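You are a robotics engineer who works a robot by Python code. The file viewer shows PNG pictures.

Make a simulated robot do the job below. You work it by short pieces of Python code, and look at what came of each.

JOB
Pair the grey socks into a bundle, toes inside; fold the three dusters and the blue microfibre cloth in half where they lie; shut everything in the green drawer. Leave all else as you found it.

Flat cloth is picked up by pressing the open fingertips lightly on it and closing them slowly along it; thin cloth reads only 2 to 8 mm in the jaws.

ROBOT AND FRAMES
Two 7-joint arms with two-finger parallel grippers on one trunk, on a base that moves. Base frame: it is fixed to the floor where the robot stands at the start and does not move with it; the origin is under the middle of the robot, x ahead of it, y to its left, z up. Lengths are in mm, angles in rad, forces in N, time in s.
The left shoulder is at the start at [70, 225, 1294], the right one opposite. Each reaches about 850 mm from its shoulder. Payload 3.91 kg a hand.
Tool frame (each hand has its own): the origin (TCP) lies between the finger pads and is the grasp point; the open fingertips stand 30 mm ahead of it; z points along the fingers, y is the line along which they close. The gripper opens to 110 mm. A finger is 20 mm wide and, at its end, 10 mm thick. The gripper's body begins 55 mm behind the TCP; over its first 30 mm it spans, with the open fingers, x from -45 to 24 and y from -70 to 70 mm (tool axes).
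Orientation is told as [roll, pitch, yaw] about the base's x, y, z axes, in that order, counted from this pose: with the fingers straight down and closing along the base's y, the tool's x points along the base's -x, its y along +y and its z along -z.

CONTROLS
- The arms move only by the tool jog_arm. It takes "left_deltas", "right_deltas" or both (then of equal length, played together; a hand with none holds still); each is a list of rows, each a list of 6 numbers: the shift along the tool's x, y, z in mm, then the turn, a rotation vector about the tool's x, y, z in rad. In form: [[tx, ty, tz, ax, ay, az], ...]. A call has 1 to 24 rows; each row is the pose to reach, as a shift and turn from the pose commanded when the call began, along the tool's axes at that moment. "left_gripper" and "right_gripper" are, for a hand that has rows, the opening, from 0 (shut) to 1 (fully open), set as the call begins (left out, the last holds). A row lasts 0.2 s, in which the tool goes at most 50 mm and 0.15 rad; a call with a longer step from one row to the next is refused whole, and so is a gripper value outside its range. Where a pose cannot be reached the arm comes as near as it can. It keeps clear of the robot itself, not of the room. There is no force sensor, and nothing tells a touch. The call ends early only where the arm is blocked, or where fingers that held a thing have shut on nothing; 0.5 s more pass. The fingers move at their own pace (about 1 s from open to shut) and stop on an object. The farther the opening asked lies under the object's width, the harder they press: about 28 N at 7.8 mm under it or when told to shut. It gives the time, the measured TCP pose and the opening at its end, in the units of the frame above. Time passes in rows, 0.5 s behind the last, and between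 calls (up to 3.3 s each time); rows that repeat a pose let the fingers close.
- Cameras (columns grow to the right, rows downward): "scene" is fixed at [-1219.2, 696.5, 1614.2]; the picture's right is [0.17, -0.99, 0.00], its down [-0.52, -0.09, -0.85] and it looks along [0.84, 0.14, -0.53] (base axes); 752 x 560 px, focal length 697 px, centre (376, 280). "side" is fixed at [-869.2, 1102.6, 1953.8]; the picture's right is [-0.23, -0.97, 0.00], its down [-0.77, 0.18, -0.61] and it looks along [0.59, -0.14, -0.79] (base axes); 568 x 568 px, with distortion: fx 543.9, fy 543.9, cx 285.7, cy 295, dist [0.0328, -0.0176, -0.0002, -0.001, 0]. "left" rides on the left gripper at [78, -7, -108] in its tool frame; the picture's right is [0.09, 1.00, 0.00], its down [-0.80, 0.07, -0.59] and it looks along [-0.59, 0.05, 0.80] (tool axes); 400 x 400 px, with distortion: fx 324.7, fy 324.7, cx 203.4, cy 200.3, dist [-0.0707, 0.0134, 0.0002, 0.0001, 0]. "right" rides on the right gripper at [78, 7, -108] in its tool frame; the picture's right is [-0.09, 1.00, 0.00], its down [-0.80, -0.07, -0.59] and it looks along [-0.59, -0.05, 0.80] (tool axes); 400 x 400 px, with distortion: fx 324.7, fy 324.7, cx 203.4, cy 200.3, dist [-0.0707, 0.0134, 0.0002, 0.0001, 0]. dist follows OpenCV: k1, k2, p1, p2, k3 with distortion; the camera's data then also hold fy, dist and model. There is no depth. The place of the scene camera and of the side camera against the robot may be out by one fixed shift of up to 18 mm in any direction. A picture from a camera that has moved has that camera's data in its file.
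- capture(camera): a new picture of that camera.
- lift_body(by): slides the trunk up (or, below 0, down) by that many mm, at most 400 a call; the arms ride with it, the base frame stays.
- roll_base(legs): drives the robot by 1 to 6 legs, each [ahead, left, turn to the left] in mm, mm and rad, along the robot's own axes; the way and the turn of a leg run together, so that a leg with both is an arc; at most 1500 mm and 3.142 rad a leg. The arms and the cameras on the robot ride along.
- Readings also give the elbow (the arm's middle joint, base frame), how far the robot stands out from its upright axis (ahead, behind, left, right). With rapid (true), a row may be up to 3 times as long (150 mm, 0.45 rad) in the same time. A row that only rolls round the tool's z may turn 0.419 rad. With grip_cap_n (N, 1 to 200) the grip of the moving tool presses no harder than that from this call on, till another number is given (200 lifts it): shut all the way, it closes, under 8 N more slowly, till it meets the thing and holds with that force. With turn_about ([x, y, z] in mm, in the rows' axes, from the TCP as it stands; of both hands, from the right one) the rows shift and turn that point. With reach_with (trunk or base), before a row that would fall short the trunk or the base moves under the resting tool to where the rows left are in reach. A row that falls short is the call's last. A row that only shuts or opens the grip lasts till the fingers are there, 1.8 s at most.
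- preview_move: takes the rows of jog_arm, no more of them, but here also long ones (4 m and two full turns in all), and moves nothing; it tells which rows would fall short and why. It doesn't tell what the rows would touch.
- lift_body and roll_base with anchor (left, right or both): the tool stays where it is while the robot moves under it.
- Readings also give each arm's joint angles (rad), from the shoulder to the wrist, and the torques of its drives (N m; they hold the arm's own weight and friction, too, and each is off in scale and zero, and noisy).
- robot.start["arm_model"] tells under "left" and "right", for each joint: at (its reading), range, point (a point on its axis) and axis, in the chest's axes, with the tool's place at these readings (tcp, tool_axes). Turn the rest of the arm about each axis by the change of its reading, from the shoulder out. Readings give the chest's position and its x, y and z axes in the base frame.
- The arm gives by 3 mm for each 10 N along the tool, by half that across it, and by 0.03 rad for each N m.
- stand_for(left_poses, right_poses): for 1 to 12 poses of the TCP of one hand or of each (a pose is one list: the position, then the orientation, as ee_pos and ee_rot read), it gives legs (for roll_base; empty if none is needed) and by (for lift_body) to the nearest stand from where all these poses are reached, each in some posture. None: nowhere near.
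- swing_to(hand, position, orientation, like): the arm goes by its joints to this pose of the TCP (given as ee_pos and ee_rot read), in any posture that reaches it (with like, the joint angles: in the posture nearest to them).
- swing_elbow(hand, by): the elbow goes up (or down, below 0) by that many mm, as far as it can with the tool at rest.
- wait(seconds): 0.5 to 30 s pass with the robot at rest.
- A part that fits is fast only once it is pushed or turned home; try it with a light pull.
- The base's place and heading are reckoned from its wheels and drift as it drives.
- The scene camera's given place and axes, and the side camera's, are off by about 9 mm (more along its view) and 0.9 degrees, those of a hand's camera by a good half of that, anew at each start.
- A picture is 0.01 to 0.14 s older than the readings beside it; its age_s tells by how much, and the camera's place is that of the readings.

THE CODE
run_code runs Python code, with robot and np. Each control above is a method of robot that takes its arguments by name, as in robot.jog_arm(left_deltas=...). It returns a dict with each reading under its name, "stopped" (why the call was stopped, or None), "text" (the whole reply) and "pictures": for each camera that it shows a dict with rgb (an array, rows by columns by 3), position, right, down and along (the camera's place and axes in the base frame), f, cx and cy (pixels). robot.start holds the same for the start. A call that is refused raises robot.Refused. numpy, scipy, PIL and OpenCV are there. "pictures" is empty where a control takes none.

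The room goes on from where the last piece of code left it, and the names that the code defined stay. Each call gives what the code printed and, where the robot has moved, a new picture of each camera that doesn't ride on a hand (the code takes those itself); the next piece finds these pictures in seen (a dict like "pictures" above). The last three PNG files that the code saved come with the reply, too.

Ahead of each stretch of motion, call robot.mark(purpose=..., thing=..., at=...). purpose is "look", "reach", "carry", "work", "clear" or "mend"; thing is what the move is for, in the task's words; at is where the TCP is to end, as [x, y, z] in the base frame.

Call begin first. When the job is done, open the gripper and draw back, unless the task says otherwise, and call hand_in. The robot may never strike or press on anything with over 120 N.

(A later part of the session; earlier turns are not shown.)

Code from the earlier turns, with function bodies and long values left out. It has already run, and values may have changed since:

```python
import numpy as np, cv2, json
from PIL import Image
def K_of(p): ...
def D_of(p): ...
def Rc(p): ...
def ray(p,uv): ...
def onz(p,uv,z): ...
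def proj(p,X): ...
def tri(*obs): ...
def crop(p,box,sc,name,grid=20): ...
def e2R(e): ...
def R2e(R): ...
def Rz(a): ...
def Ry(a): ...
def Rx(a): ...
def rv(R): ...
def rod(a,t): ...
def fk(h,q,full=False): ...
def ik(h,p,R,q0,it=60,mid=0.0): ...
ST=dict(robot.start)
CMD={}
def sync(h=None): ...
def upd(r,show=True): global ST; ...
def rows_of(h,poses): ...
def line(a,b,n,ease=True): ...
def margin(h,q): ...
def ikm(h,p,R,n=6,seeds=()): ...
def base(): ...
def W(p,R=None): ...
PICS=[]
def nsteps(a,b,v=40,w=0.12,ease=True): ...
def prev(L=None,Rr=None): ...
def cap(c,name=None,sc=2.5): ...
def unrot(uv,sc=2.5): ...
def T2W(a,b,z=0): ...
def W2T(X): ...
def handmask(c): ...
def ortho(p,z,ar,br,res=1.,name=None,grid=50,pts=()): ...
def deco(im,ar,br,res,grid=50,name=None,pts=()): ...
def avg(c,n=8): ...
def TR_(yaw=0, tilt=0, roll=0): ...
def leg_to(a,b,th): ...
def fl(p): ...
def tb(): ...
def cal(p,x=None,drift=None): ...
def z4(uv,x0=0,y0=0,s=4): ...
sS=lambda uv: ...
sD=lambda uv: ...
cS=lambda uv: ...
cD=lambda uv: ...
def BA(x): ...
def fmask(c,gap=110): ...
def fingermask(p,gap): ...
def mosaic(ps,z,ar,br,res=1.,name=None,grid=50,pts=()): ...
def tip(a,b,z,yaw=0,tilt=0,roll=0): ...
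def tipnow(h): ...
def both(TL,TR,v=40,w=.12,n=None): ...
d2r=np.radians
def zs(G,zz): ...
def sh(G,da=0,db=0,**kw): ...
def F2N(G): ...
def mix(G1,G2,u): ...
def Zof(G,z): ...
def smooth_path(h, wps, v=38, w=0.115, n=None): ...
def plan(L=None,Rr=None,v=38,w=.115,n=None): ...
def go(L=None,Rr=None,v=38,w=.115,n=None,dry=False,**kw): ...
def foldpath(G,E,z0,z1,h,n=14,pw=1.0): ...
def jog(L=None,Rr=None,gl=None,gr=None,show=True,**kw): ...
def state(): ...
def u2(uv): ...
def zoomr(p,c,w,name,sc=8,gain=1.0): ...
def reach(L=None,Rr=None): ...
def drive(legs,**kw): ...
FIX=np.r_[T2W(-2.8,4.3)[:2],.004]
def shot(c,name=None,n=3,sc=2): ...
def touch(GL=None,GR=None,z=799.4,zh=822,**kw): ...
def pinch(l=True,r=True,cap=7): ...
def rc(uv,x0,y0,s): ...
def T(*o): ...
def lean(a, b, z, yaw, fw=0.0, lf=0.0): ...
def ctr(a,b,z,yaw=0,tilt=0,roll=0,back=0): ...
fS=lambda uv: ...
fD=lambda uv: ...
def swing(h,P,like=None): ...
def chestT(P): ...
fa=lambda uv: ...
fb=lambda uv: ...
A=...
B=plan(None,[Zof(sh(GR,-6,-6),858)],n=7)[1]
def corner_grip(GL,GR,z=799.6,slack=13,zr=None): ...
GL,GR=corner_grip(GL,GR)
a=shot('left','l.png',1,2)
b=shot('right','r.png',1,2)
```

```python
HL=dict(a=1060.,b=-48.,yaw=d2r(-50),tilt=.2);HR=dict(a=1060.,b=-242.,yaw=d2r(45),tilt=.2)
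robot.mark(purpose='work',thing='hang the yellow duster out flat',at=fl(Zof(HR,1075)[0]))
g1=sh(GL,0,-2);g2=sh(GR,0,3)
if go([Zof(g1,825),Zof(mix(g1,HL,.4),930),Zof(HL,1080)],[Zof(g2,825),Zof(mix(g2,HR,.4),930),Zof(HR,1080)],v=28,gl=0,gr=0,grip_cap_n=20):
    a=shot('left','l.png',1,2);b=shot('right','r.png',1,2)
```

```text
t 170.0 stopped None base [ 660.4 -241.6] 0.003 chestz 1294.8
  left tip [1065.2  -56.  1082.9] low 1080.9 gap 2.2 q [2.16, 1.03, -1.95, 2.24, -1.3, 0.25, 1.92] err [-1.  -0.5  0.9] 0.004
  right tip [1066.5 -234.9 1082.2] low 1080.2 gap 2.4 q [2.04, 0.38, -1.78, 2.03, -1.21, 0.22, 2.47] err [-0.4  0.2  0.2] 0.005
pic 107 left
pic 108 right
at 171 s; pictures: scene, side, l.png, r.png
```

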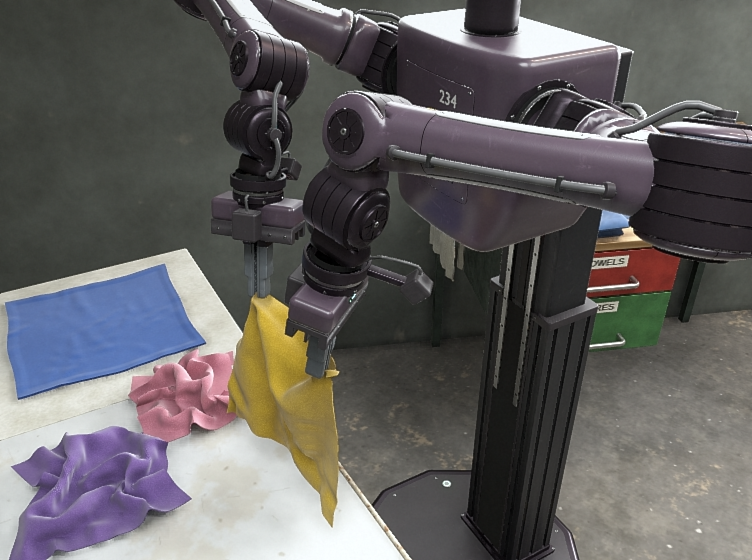

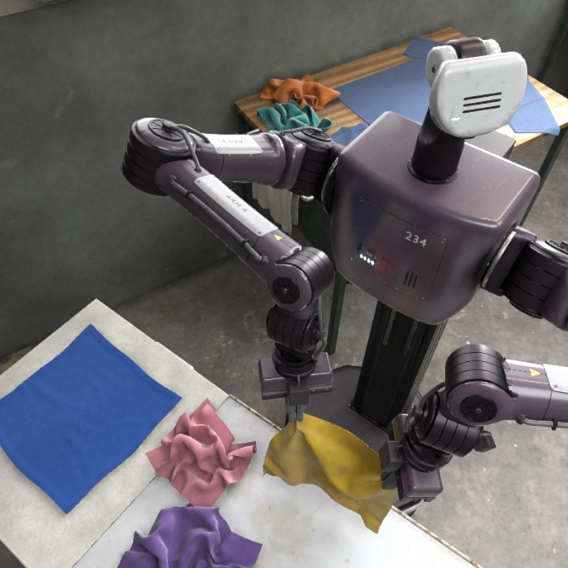

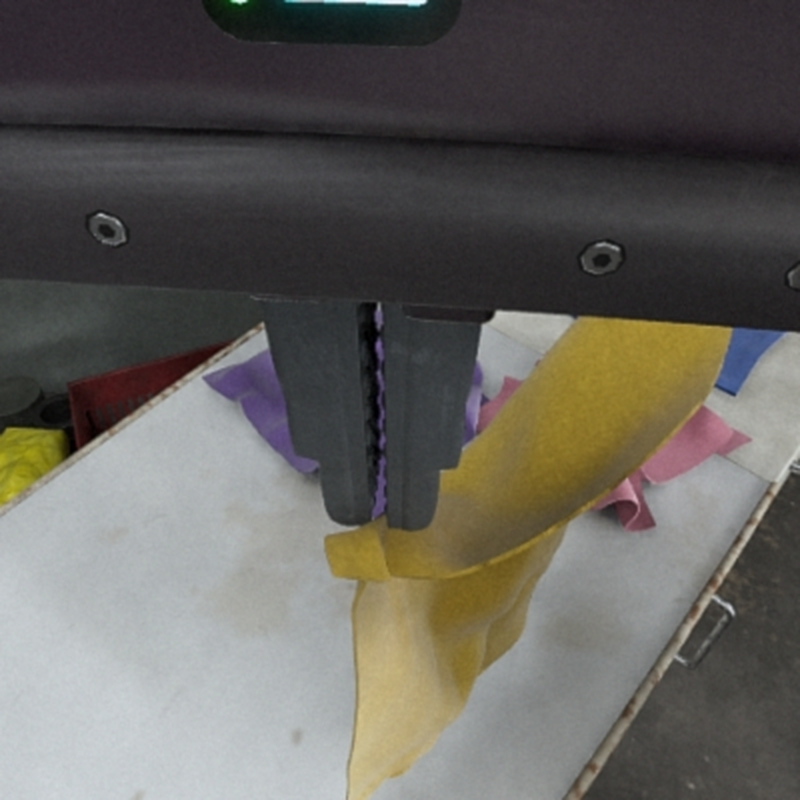

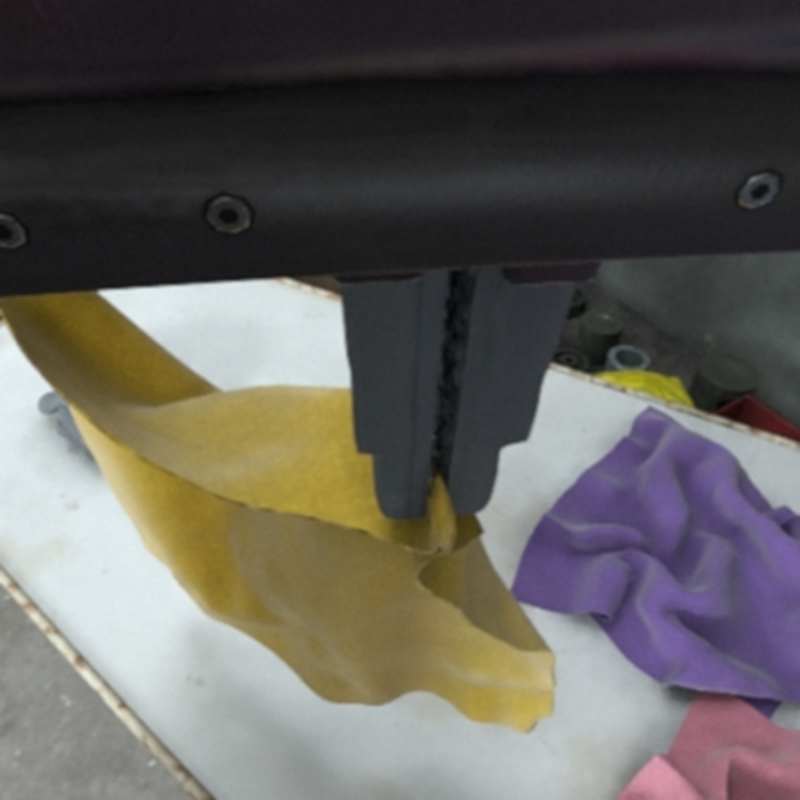

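```python
S=shot('scene',None,2);D=shot('side',None,2);a=shot('left',None,2);b=shot('right',None,2)
crop(S,(200,280,370,540),4,'a.png');crop(D,(245,400,405,545),7,'b.png')
i1=cv2.resize(a['rgb'][::-1,::-1][140:400,140:340],None,fx=4,fy=4,interpolation=cv2.INTER_CUBIC);i2=cv2.resize(b['rgb'][::-1,::-1][140:400,100:300],None,fx=4,fy=4,interpolation=cv2.INTER_CUBIC)
Image.fromarray(np.hstack([i1,i2])).save('c.png')
```

```text
pic 109 scene
pic 110 side
pic 111 left
pic 112 right
at 171 s; pictures: a.png, b.png, c.png
```

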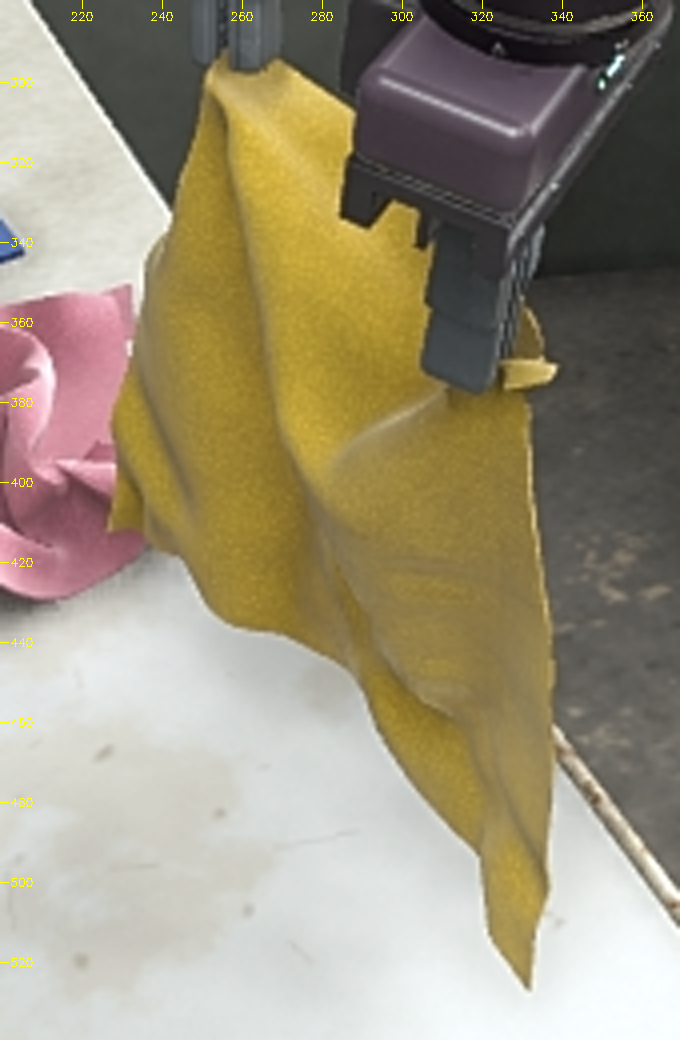

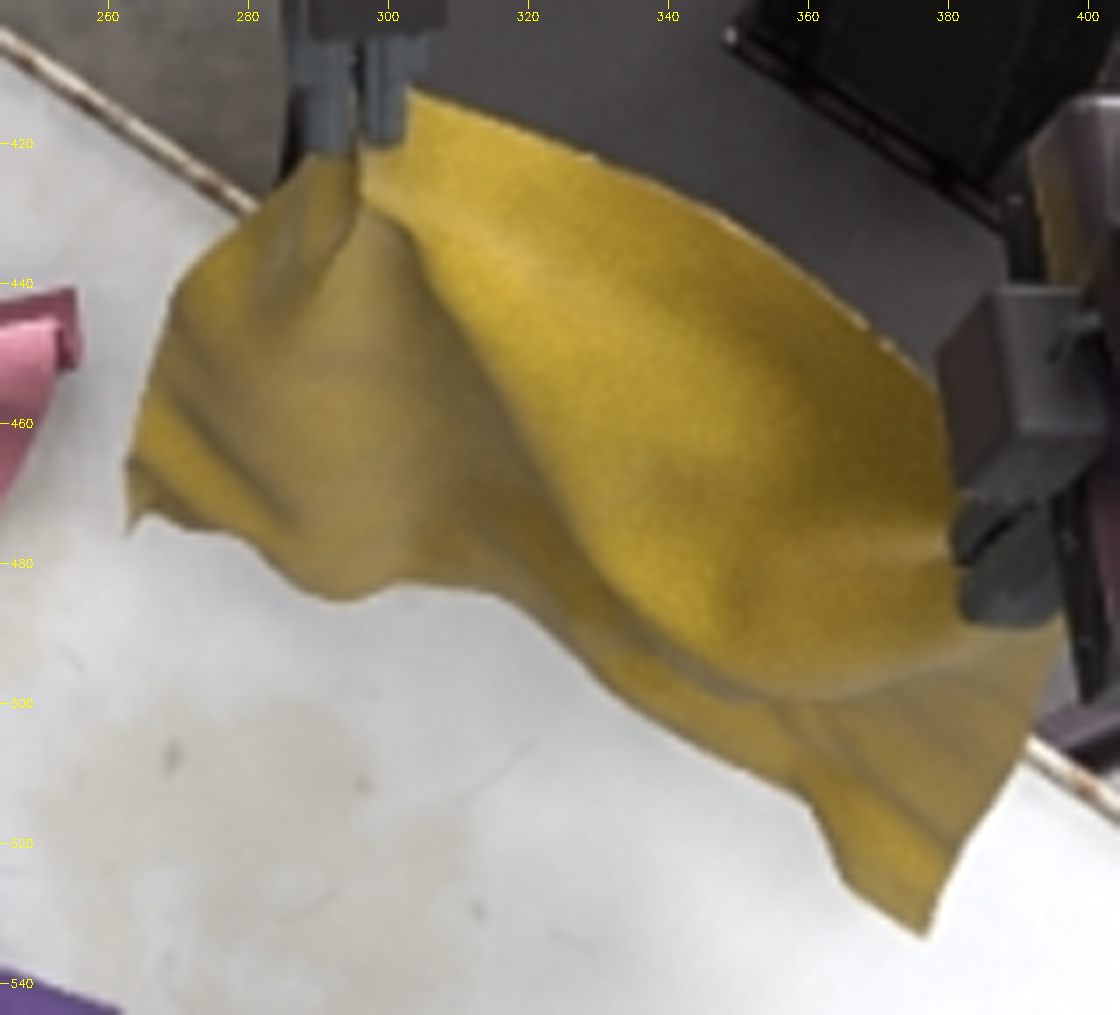

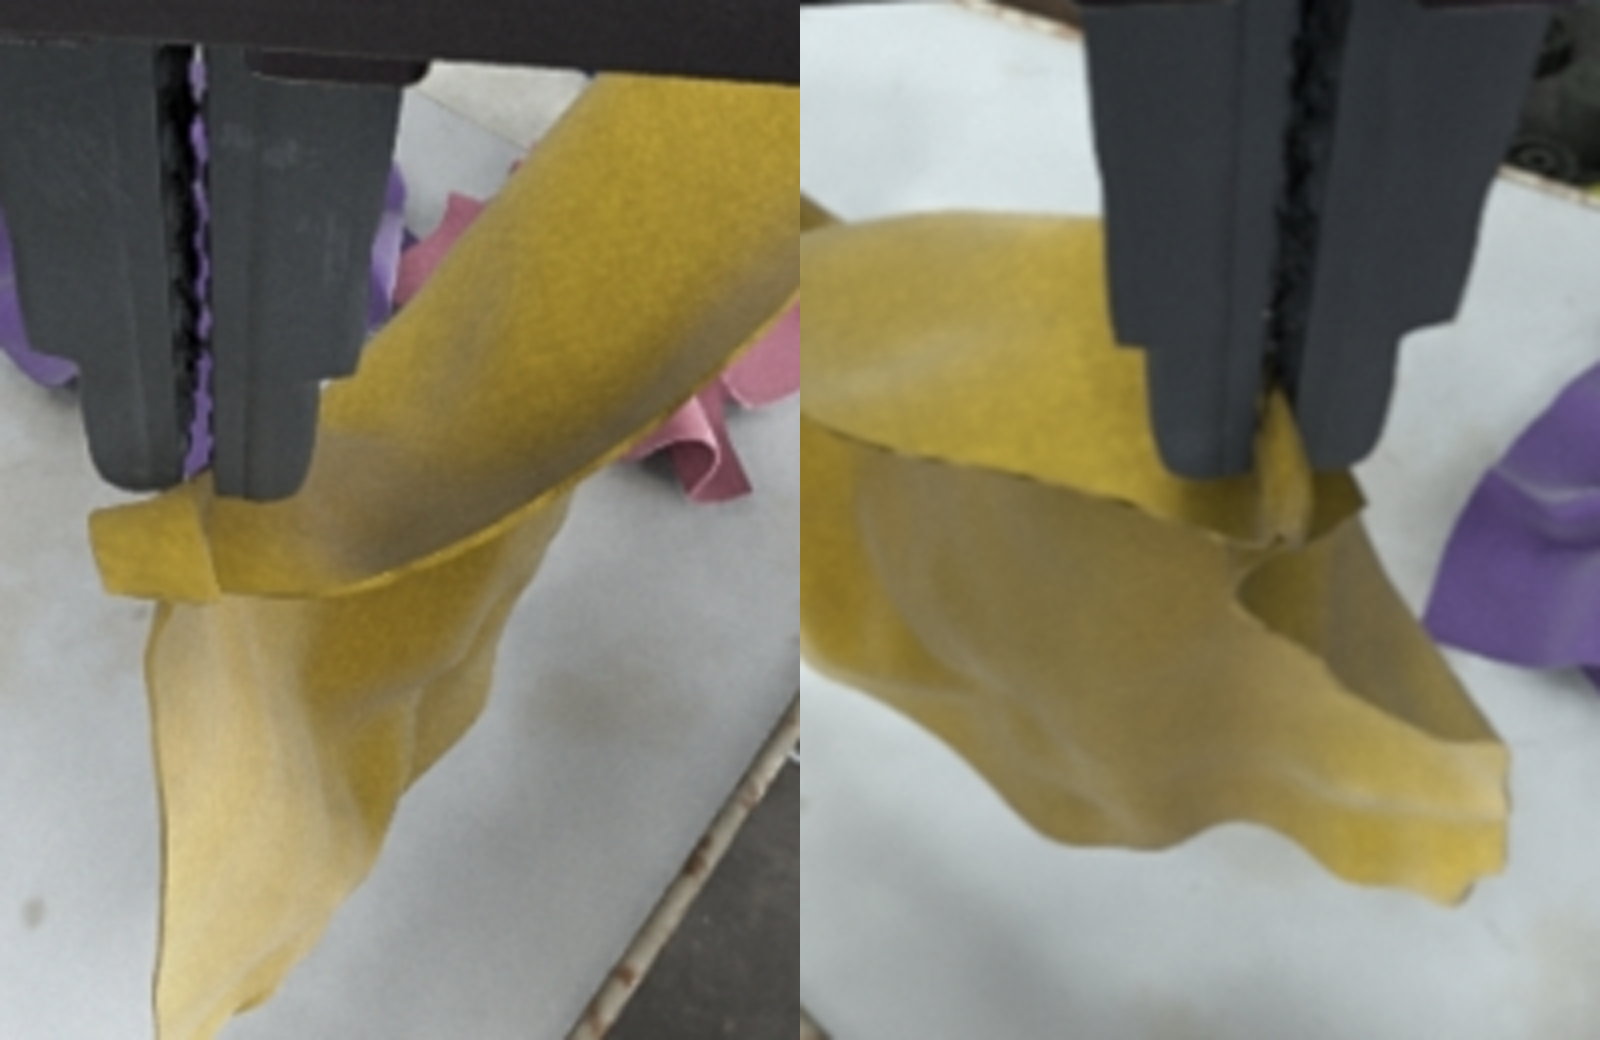

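```python
fS=lambda uv:z4(uv,200,280,4);fD=lambda uv:z4(uv,245,400,7)
cl=T((S,fS((530,992))),(D,fD((925,939))));cr=T((S,fS((108,532))),(D,fD((127,535))));print(cl,cr)
print(T((S,fS((235,628))),(D,fD((340,600)))),T((S,fS((355,680))),(D,fD((510,598)))))
def lay_rows(HL,HR,z0,zl,zr,a_touch,a_end,hl=128,n=12,spread=0,db=0):
    # zl,zr: tip heights at which the lower edge touches the board
    A=[];B=[]
    for u in(.15,.45,.8,1):
        A.append(Zof(sh(HL,(a_touch-HL['a'])*u,(spread/2+db)*u),z0+(zl+4-z0)*u));B.append(Zof(sh(HR,(a_touch-HR['a'])*u,(-spread/2+db)*u),z0+(zr+4-z0)*u))
    for i in range(1,n+1):
        t=i/n;u=.55*t+.45*t*t*(3-2*t)
        A.append(Zof(sh(HL,0,spread/2+db,a=a_touch+(a_end-a_touch)*u),zl+4-(hl+4)*u));B.append(Zof(sh(HR,0,-spread/2+db,a=a_touch+(a_end-a_touch)*u),zr+4-(hl+4)*u))
    return A,B
```

```text
(array([1064.,  -32.,  834.]), [0.1, 0.1]) (array([1123., -264.,  875.]), [0.7, 0.7])
(array([1096., -209.,  860.]), [0.0, 0.0]) (array([1064., -173.,  851.]), [0.7, 0.7])
at 171 s; pictures: none, as the robot has not moved
```

```python
A,B=lay_rows(HL,HR,1080,1050,1023,1028,1190,hl=126,spread=4,db=0)
t=reach(A,B);print(t)
if 'every' in t:
    robot.mark(purpose='work',thing='lay the lower half of the yellow duster flat',at=fl(B[-1][0]))
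    jog(A,B)
    S=shot('scene',None,1);D=shot('side',None,1);a=shot('left','l.png',1,2);b=shot('right','r.png',1,2)
    Image.fromarray(np.hstack([mosaic(p,803,(980,1300),(-360,40),.7) for p in([D],[b,a],[S])])).save('a.png')
```

```text
every row is in reach
t 175.3 stopped None base [ 660.4 -241.6] 0.003 chestz 1294.1
  left tip [1196.5  -54.2  926.7] low 924.7 gap 2.2 q [1.76, 0.72, -2.1, 1.65, -0.96, 0.09, 1.62] err [ 0.1 -0.7  0.7] 0.005
  right tip [1197.6 -237.4  899.4] low 897.4 gap 2.4 q [1.68, 0.18, -2.09, 1.42, -0.91, 0.08, 2.06] err [ 0.7 -0.3  0.4] 0.006
pic 113 scene
pic 114 side
pic 115 left
pic 116 right
at 175 s; pictures: scene, side, l.png, r.png, a.png
```

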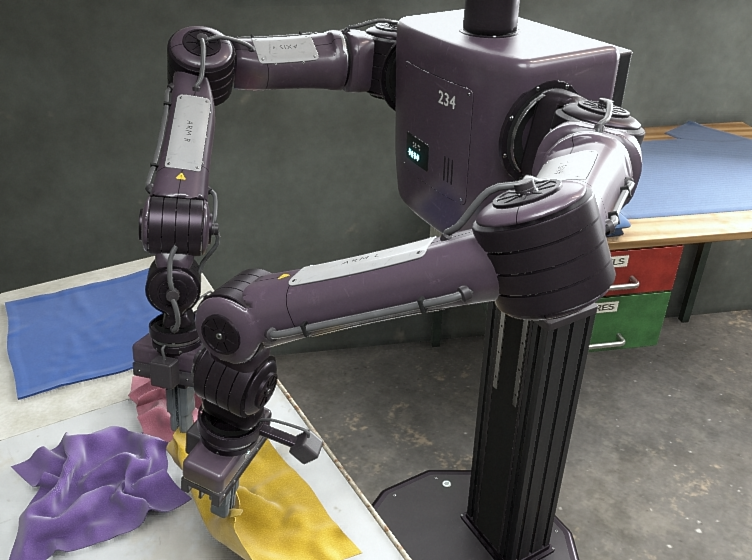

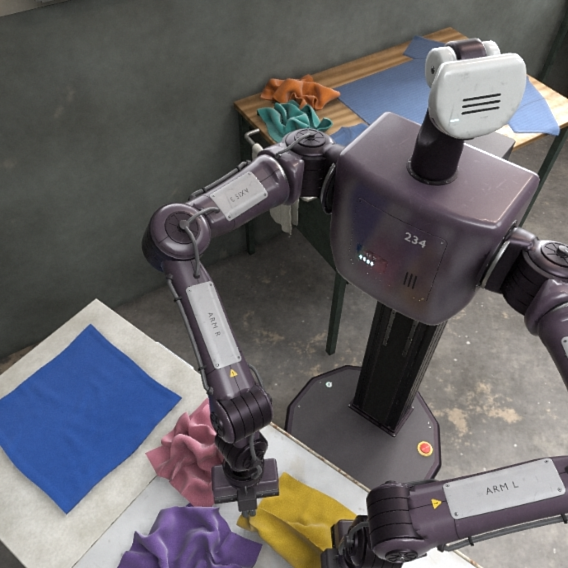

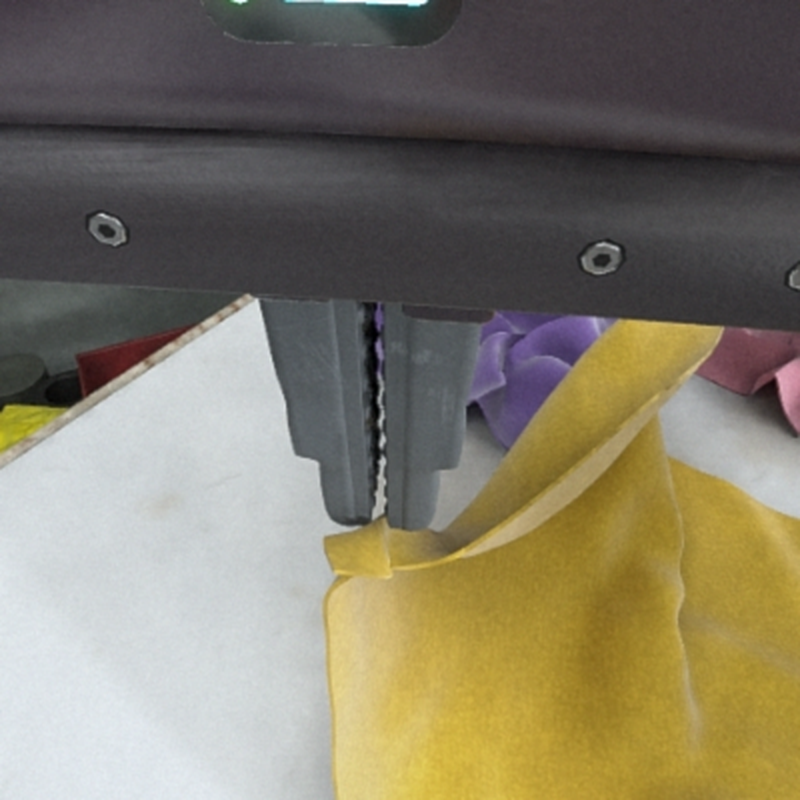

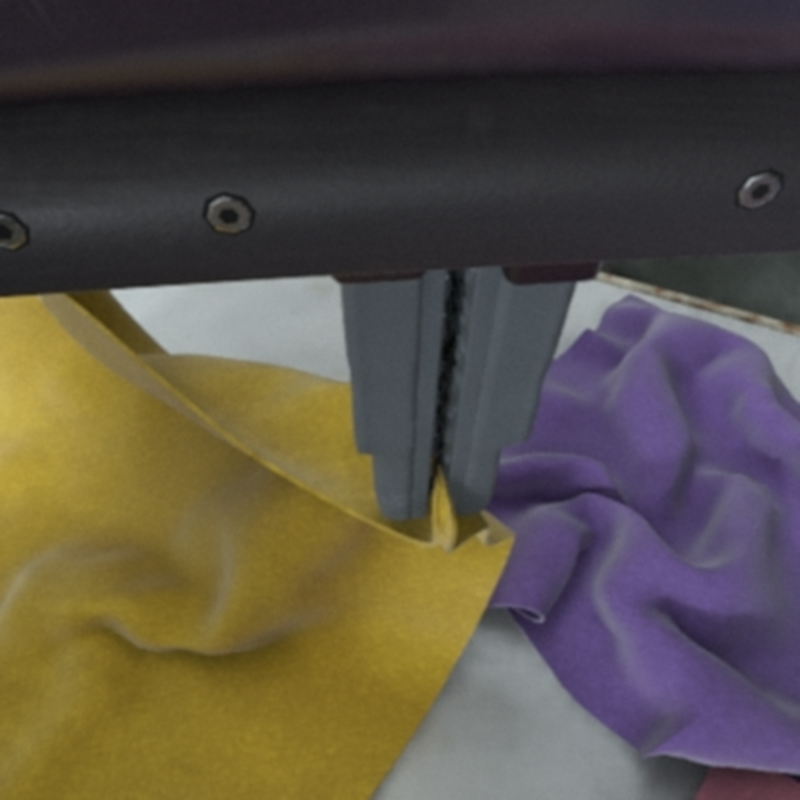

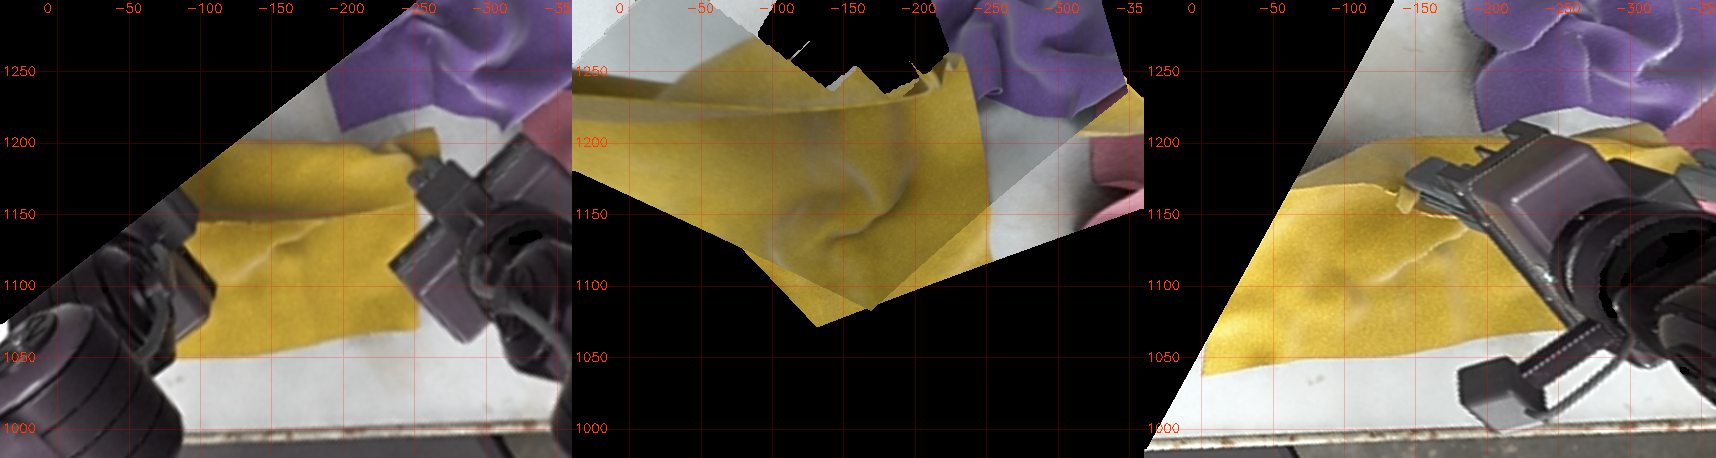

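```python
def back_rows(G0L,z0L,G0R,z0R,EL,ER,z1=808):
    path=[(.05,.02),(.15,.08),(.28,.17),(.43,.28),(.58,.41),(.72,.55),(.85,.70),(.94,.84),(1,.95),(1,1)]
    return [Zof(mix(G0L,EL,u),z0L+(z1-z0L)*v) for u,v in path],[Zof(mix(G0R,ER,u),z0R+(z1-z0R)*v) for u,v in path]
G0L=sh(HL,0,2,a=1190);G0R=sh(HR,0,-2,a=1190)
EL=dict(a=1051.,b=-21.,yaw=d2r(-43),tilt=.14);ER=dict(a=1077.,b=-220.,yaw=d2r(52),tilt=.14)
A,B=back_rows(G0L,924,G0R,897,EL,ER,809)
print([round(float(np.linalg.norm((x_[0]+30*x_[1][:,2])-(y_[0]+30*y_[1][:,2])))) for x_,y_ in zip(A,B)])
t=reach(A,B);print(t)
if 'every' in t:
    robot.mark(purpose='work',thing='fold the yellow duster in half',at=fl(B[-1][0]))
    jog(A,B)
    S=shot('scene',None,1);D=shot('side',None,1);a=shot('left','l.png',1,2);b=shot('right','r.png',1,2)
    Image.fromarray(np.hstack([mosaic(p,803,(980,1260),(-340,60),.5) for p in([D],[b,a])])).save('a.png')
```

```text
[186, 185, 185, 185, 185, 185, 186, 186, 186, 186]
every row is in reach
t 177.8 stopped None base [ 660.4 -241.6] 0.003 chestz 1291.4
  left tip [1058.7  -28.6  810. ] low 808.6 gap 2.2 q [1.51, 0.91, -2.19, 1.92, -0.8, -0.27, 1.72] err [ 0.5 -0.7 -0.4] 0.004
  right tip [1083.2 -212.1  810.3] low 808.9 gap 2.4 q [1.52, 0.1, -2.17, 1.57, -0.85, -0.12, 2.13] err [ 0.2  0.  -0.1] 0.002
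pic 117 scene
pic 118 side
pic 119 left
pic 120 right
at 178 s; pictures: scene, side, l.png, r.png, a.png
```

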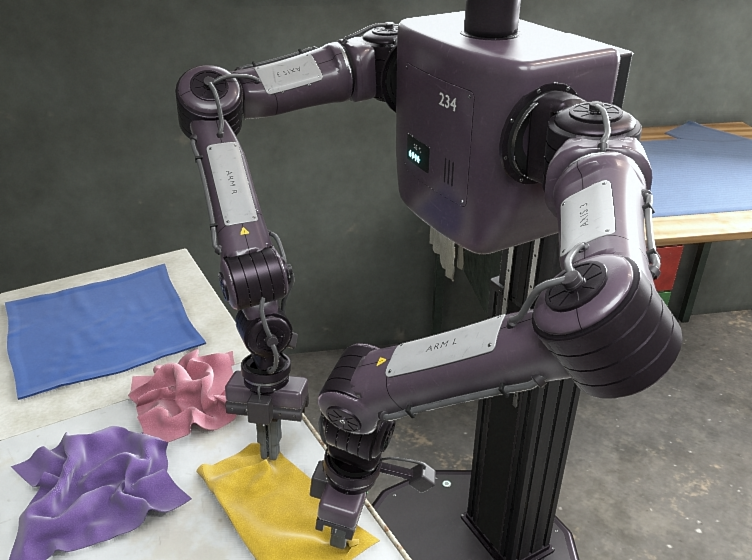

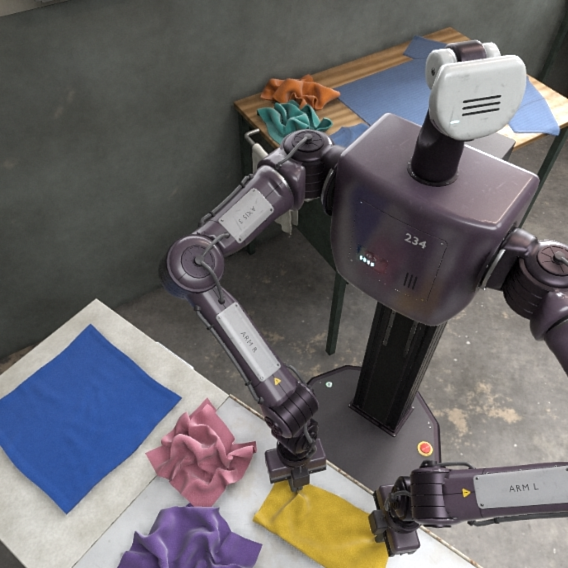

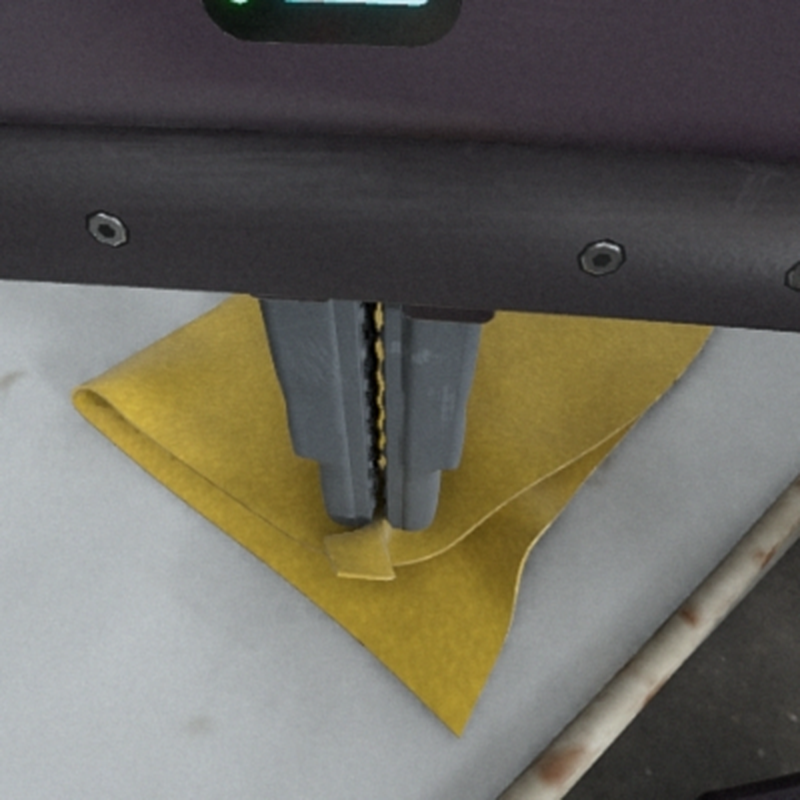

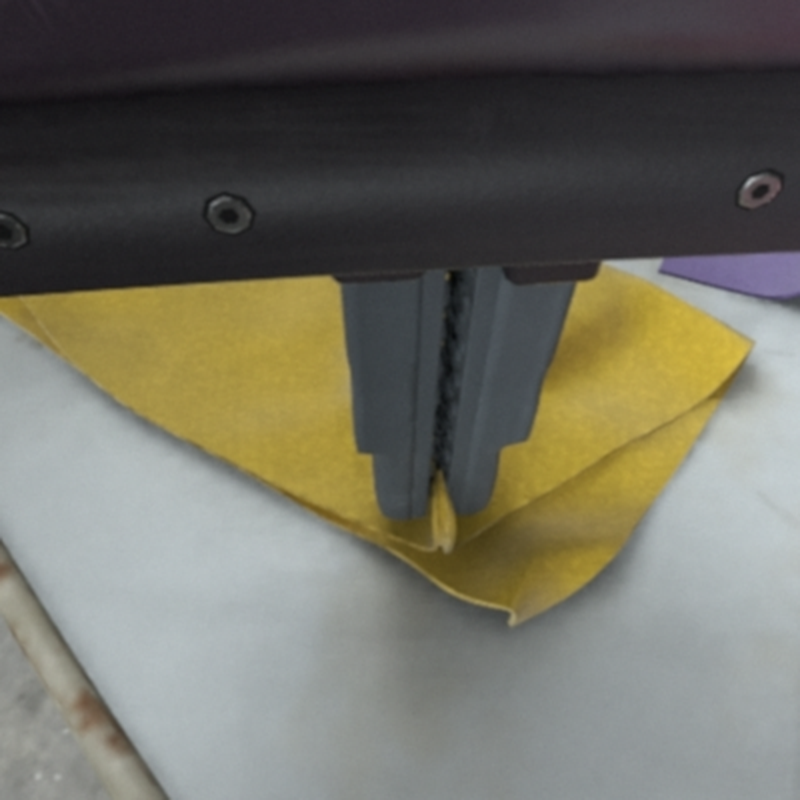

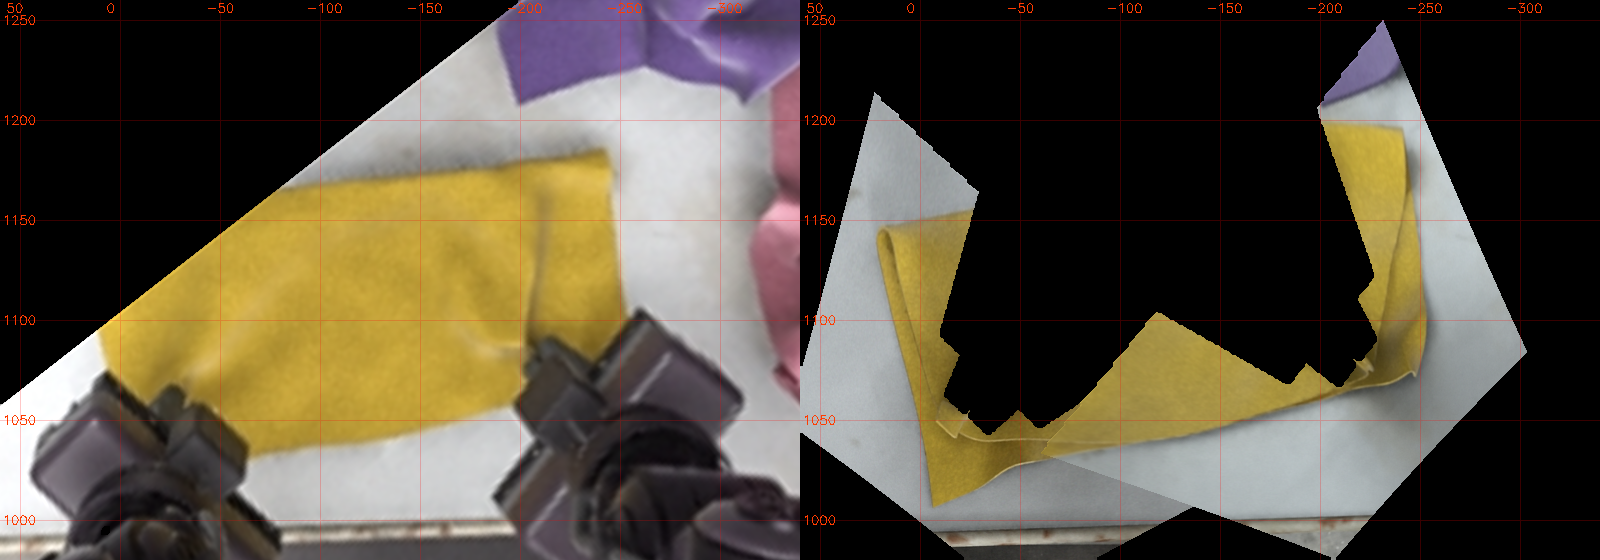

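```python
robot.mark(purpose='clear',thing='corners of the yellow duster',at=fl(Zof(ER,860)[0]))
EL2=sh(EL,-9,-1);ER2=sh(ER,2,-3)
jog([Zof(mix(EL,EL2,.5),810),Zof(EL2,809)],[Zof(mix(ER,ER2,.5),809),Zof(ER2,808)],show=False)
A=[Zof(sh(EL2,s*.68,s*.73),z) for s,z in((4,809),(10,809),(13,810),(13,818))];B=[Zof(sh(ER2,s*.79,-s*.61),z) for s,z in((4,808),(10,808),(13,809),(13,817))]
sv=dict(CMD);CMD['left']=A[-1];CMD['right']=B[-1]
A2,B2=plan([Zof(sh(EL2,9,10),850),tip(1130,-110,925,d2r(-42),.15)],[Zof(sh(ER2,10,-8),850),tip(1160,-400,925,d2r(35),.15)]);CMD.update(sv)
print(reach(A+A2,B+B2));jog(A+A2,B+B2,gl=38/110,gr=38/110,grip_cap_n=200)
S=shot('scene',None,2);D=shot('side',None,2);a=shot('left','l.png',2,2);b=shot('right','r.png',2,2)
Image.fromarray(np.hstack([mosaic(p,803,(980,1400),(-460,60),.65) for p in([D],[b,a])])).save('a.png')
```

```text
every row is in reach
t 181.9 stopped None base [ 660.4 -241.6] 0.003 chestz 1294.8
  left tip [1137.4 -117.7  926.3] low 924.7 gap 38.2 q [1.65, 0.66, -1.92, 1.82, -1.13, -0.08, 1.97] err [ 0.  -1.2 -0.2] 0.006
  right tip [1168.2 -395.1  926.4] low 925.0 gap 37.6 q [1.83, 0.62, -2.18, 1.75, -0.96, 0.05, 2.07] err [ 0.2 -0.7 -0.1] 0.002
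pic 121 scene
pic 122 side
pic 123 left
pic 124 right
at 182 s; pictures: scene, side, l.png, r.png, a.png
```

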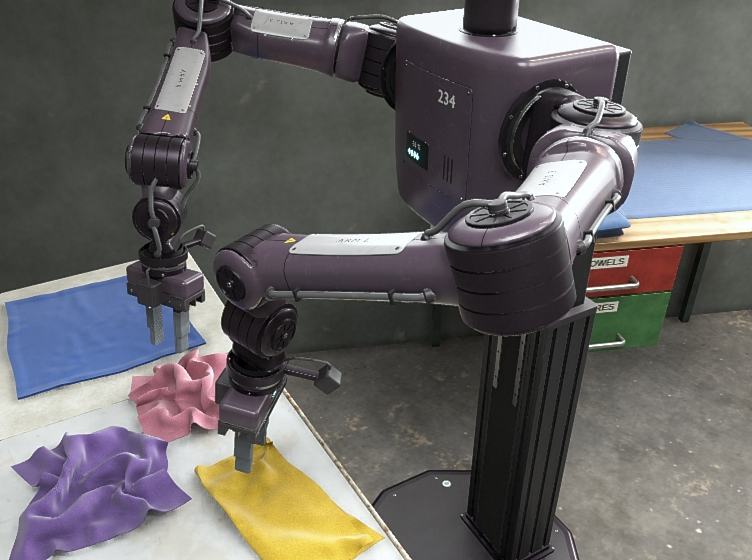

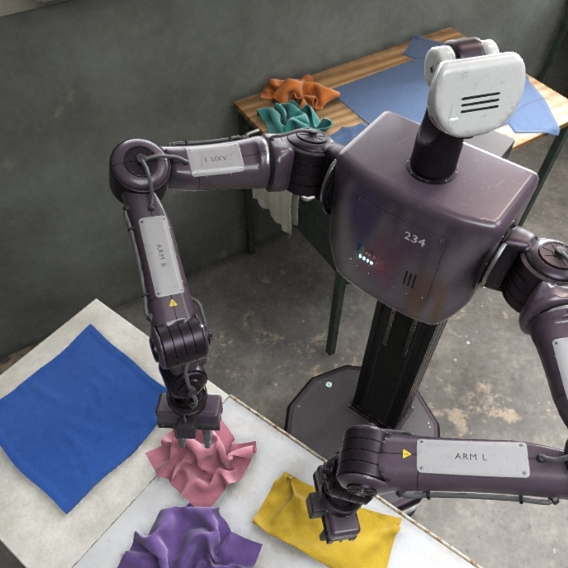

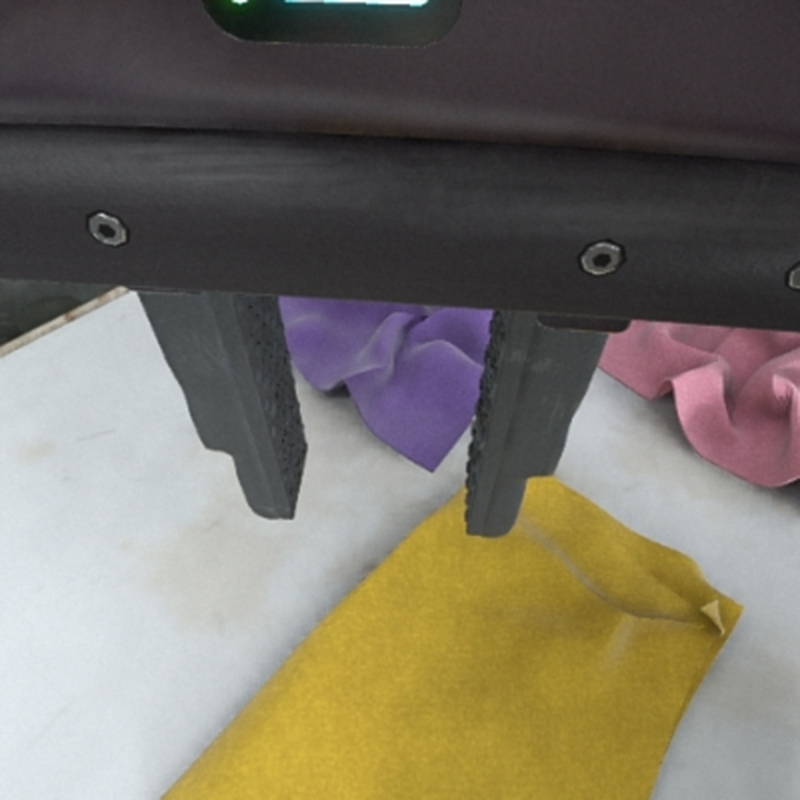

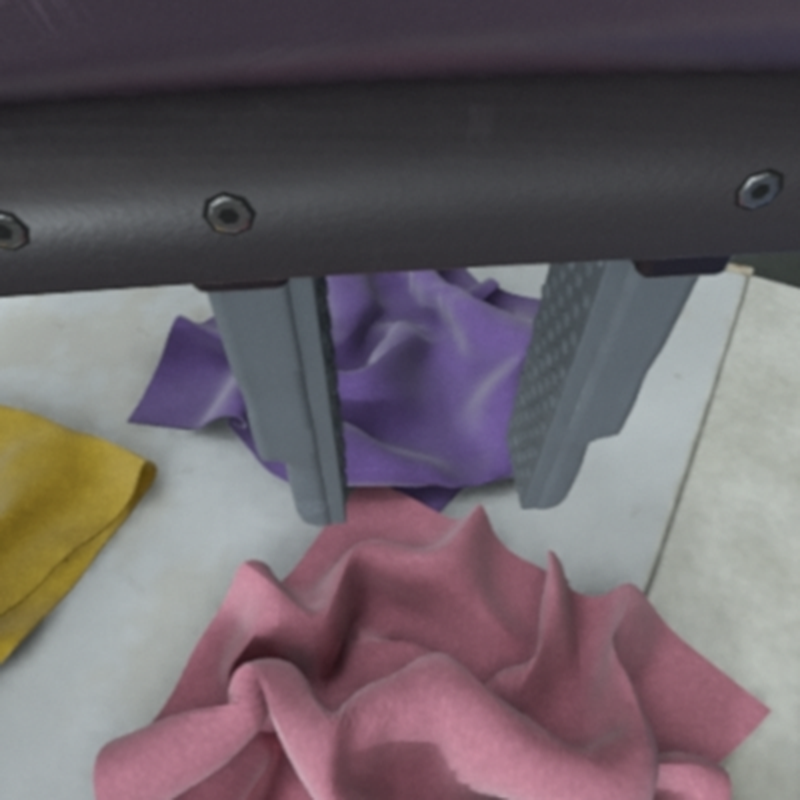

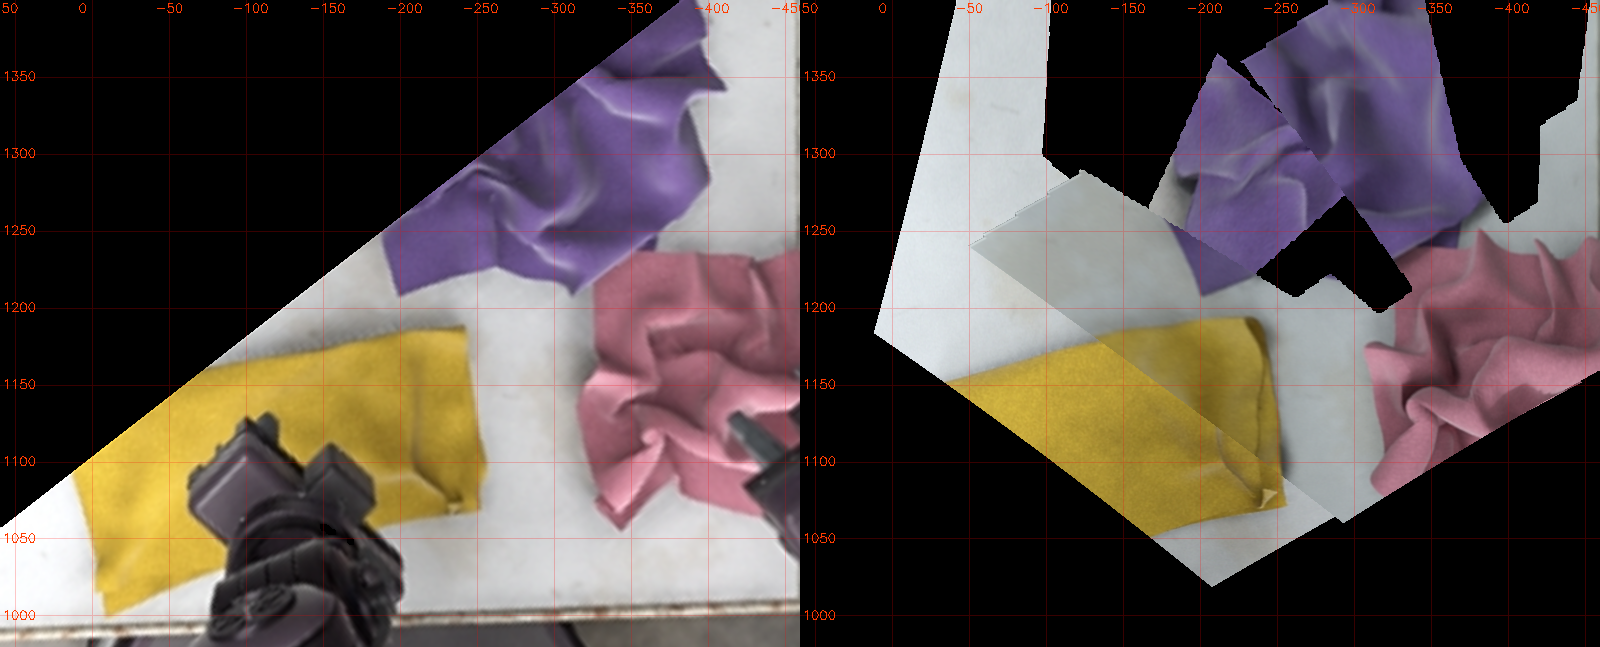

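```python
import inspect
state()
pl=shot('left','l.png');pr=shot('right','r.png');ps=shot('scene');pd=shot('side')
mosaic([pr,pl,pd],801.5,(950,1550),(-900,250),1.0,'m.png')
print(FIX)
```

```text
t 181.9 stopped None base [ 660.4 -241.6] 0.003 chestz 1294.8
  left tip [1137.4 -117.7  926.3] low 924.7 gap 38.2 q [1.65, 0.66, -1.92, 1.82, -1.13, -0.08, 1.97] err [ 0.  -1.2 -0.2] 0.006
  right tip [1168.2 -395.1  926.4] low 925.0 gap 37.6 q [1.83, 0.62, -2.18, 1.75, -0.96, 0.05, 2.07] err [ 0.2 -0.7 -0.1] 0.002
pic 125 left
pic 126 right
pic 127 scene
pic 128 side
[-1.58682860e+00 -4.87975153e+00  4.00000000e-03]
at 182 s; pictures: l.png, r.png, m.png
```

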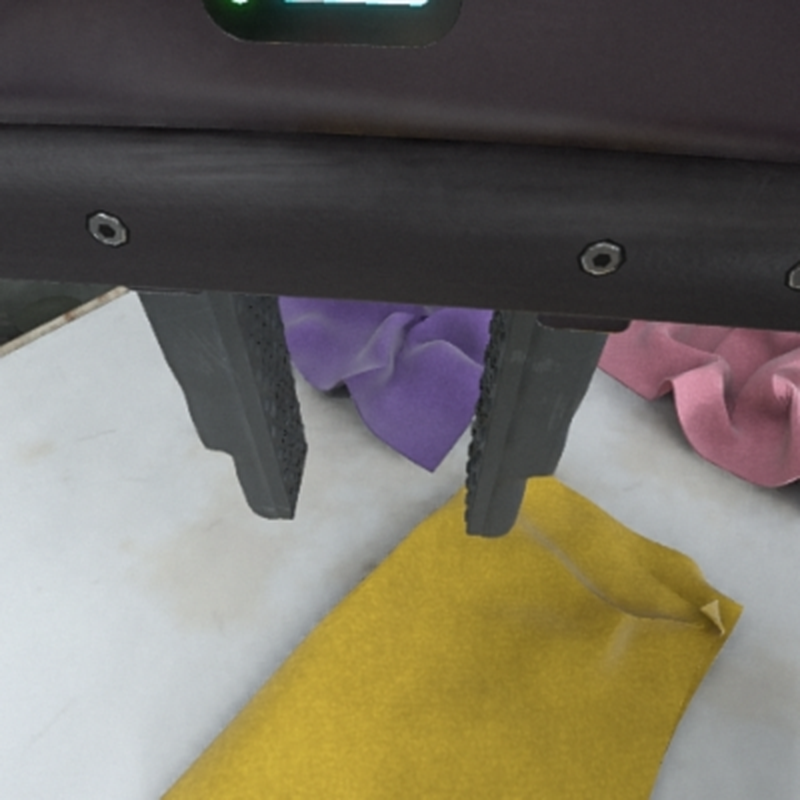

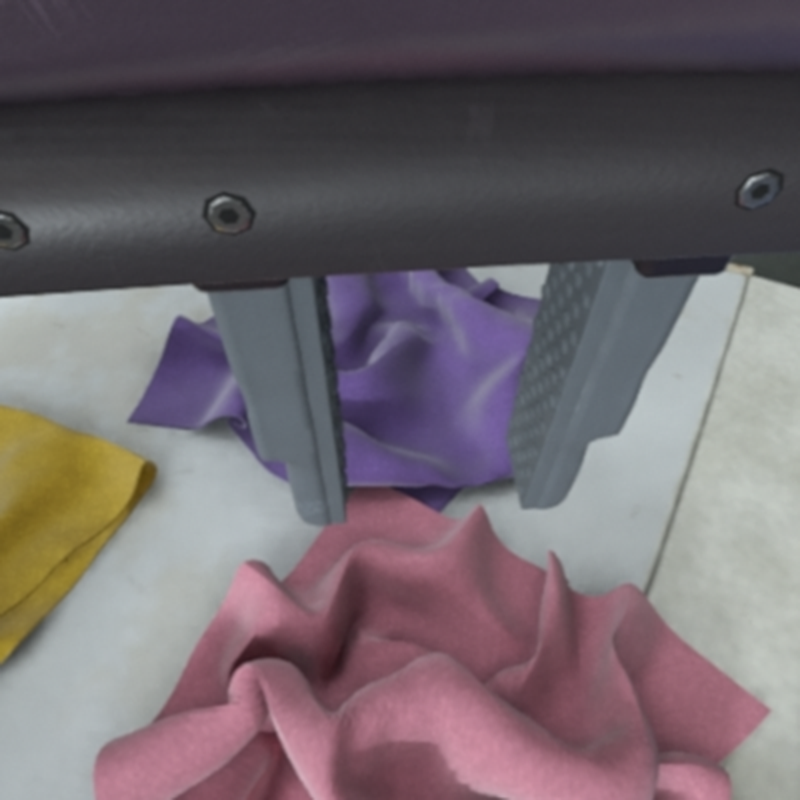

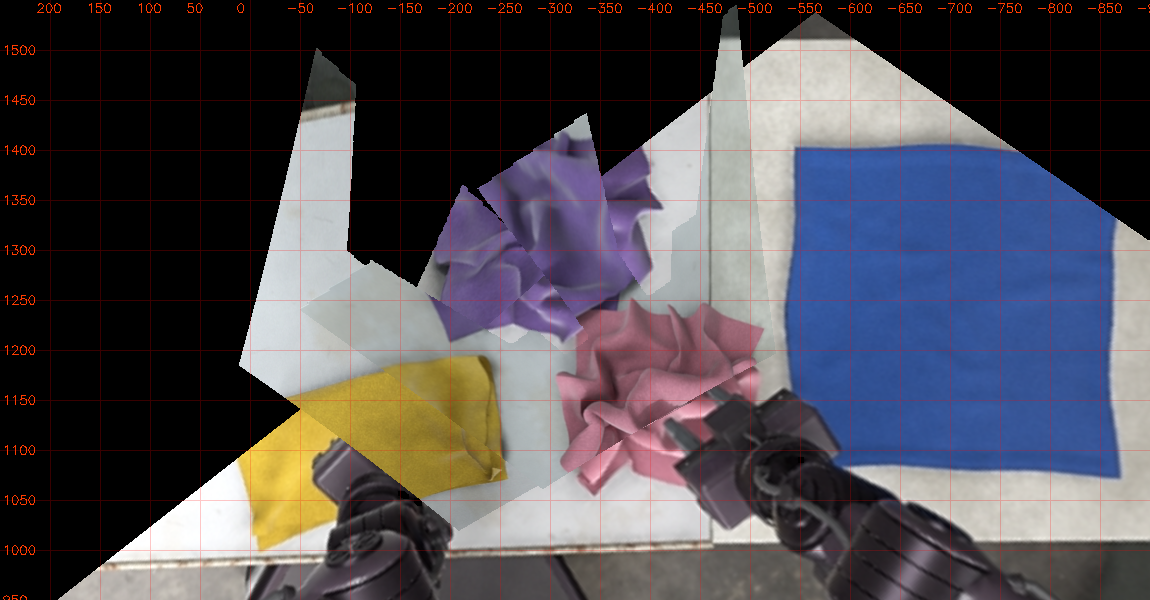

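```python
print(len(PICS),type(PICS))
print([(i,p['cam']) for i,p in enumerate(PICS)][-40:] if isinstance(PICS,list) else list(PICS)[-40:])
uv=proj(pd,[T2W(1000,-280,801),T2W(1450,-280,801),T2W(1000,-560,801),T2W(1450,-560,801)]);print(uv)
uv2=proj(ps,[T2W(1000,-280,801),T2W(1450,-280,801),T2W(1000,-560,801),T2W(1450,-560,801)]);print(uv2)
Image.fromarray(ps['rgb']).save('s.png');Image.fromarray(pd['rgb']).save('d.png')
```

```text
129 <class 'list'>
[(89, 'right'), (90, 'left'), (91, 'right'), (92, 'left'), (93, 'right'), (94, 'left'), (95, 'right'), (96, 'scene'), (97, 'side'), (98, 'left'), (99, 'right'), (100, 'side'), (101, 'left'), (102, 'right'), (103, 'left'), (104, 'right'), (105, 'left'), (106, 'right'), (107, 'left'), (108, 'right'), (109, 'scene'), (110, 'side'), (111, 'left'), (112, 'right'), (113, 'scene'), (114, 'side'), (115, 'left'), (116, 'right'), (117, 'scene'), (118, 'side'), (119, 'left'), (120, 'right'), (121, 'scene'), (122, 'side'), (123, 'left'), (124, 'right'), (125, 'left'), (126, 'right'), (127, 'scene'), (128, 'side')]
[[293.45465907 439.065951  ]
 [140.18804443 630.65332344]
 [200.07832012 370.01555408]
 [ 41.63467976 528.72819492]]
[[301.75152412 414.816485  ]
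 [  0.54941998 525.26350683]
 [243.31201589 326.73989496]
 [-13.38725941 403.61011485]]
at 182 s; pictures: s.png, d.png
```

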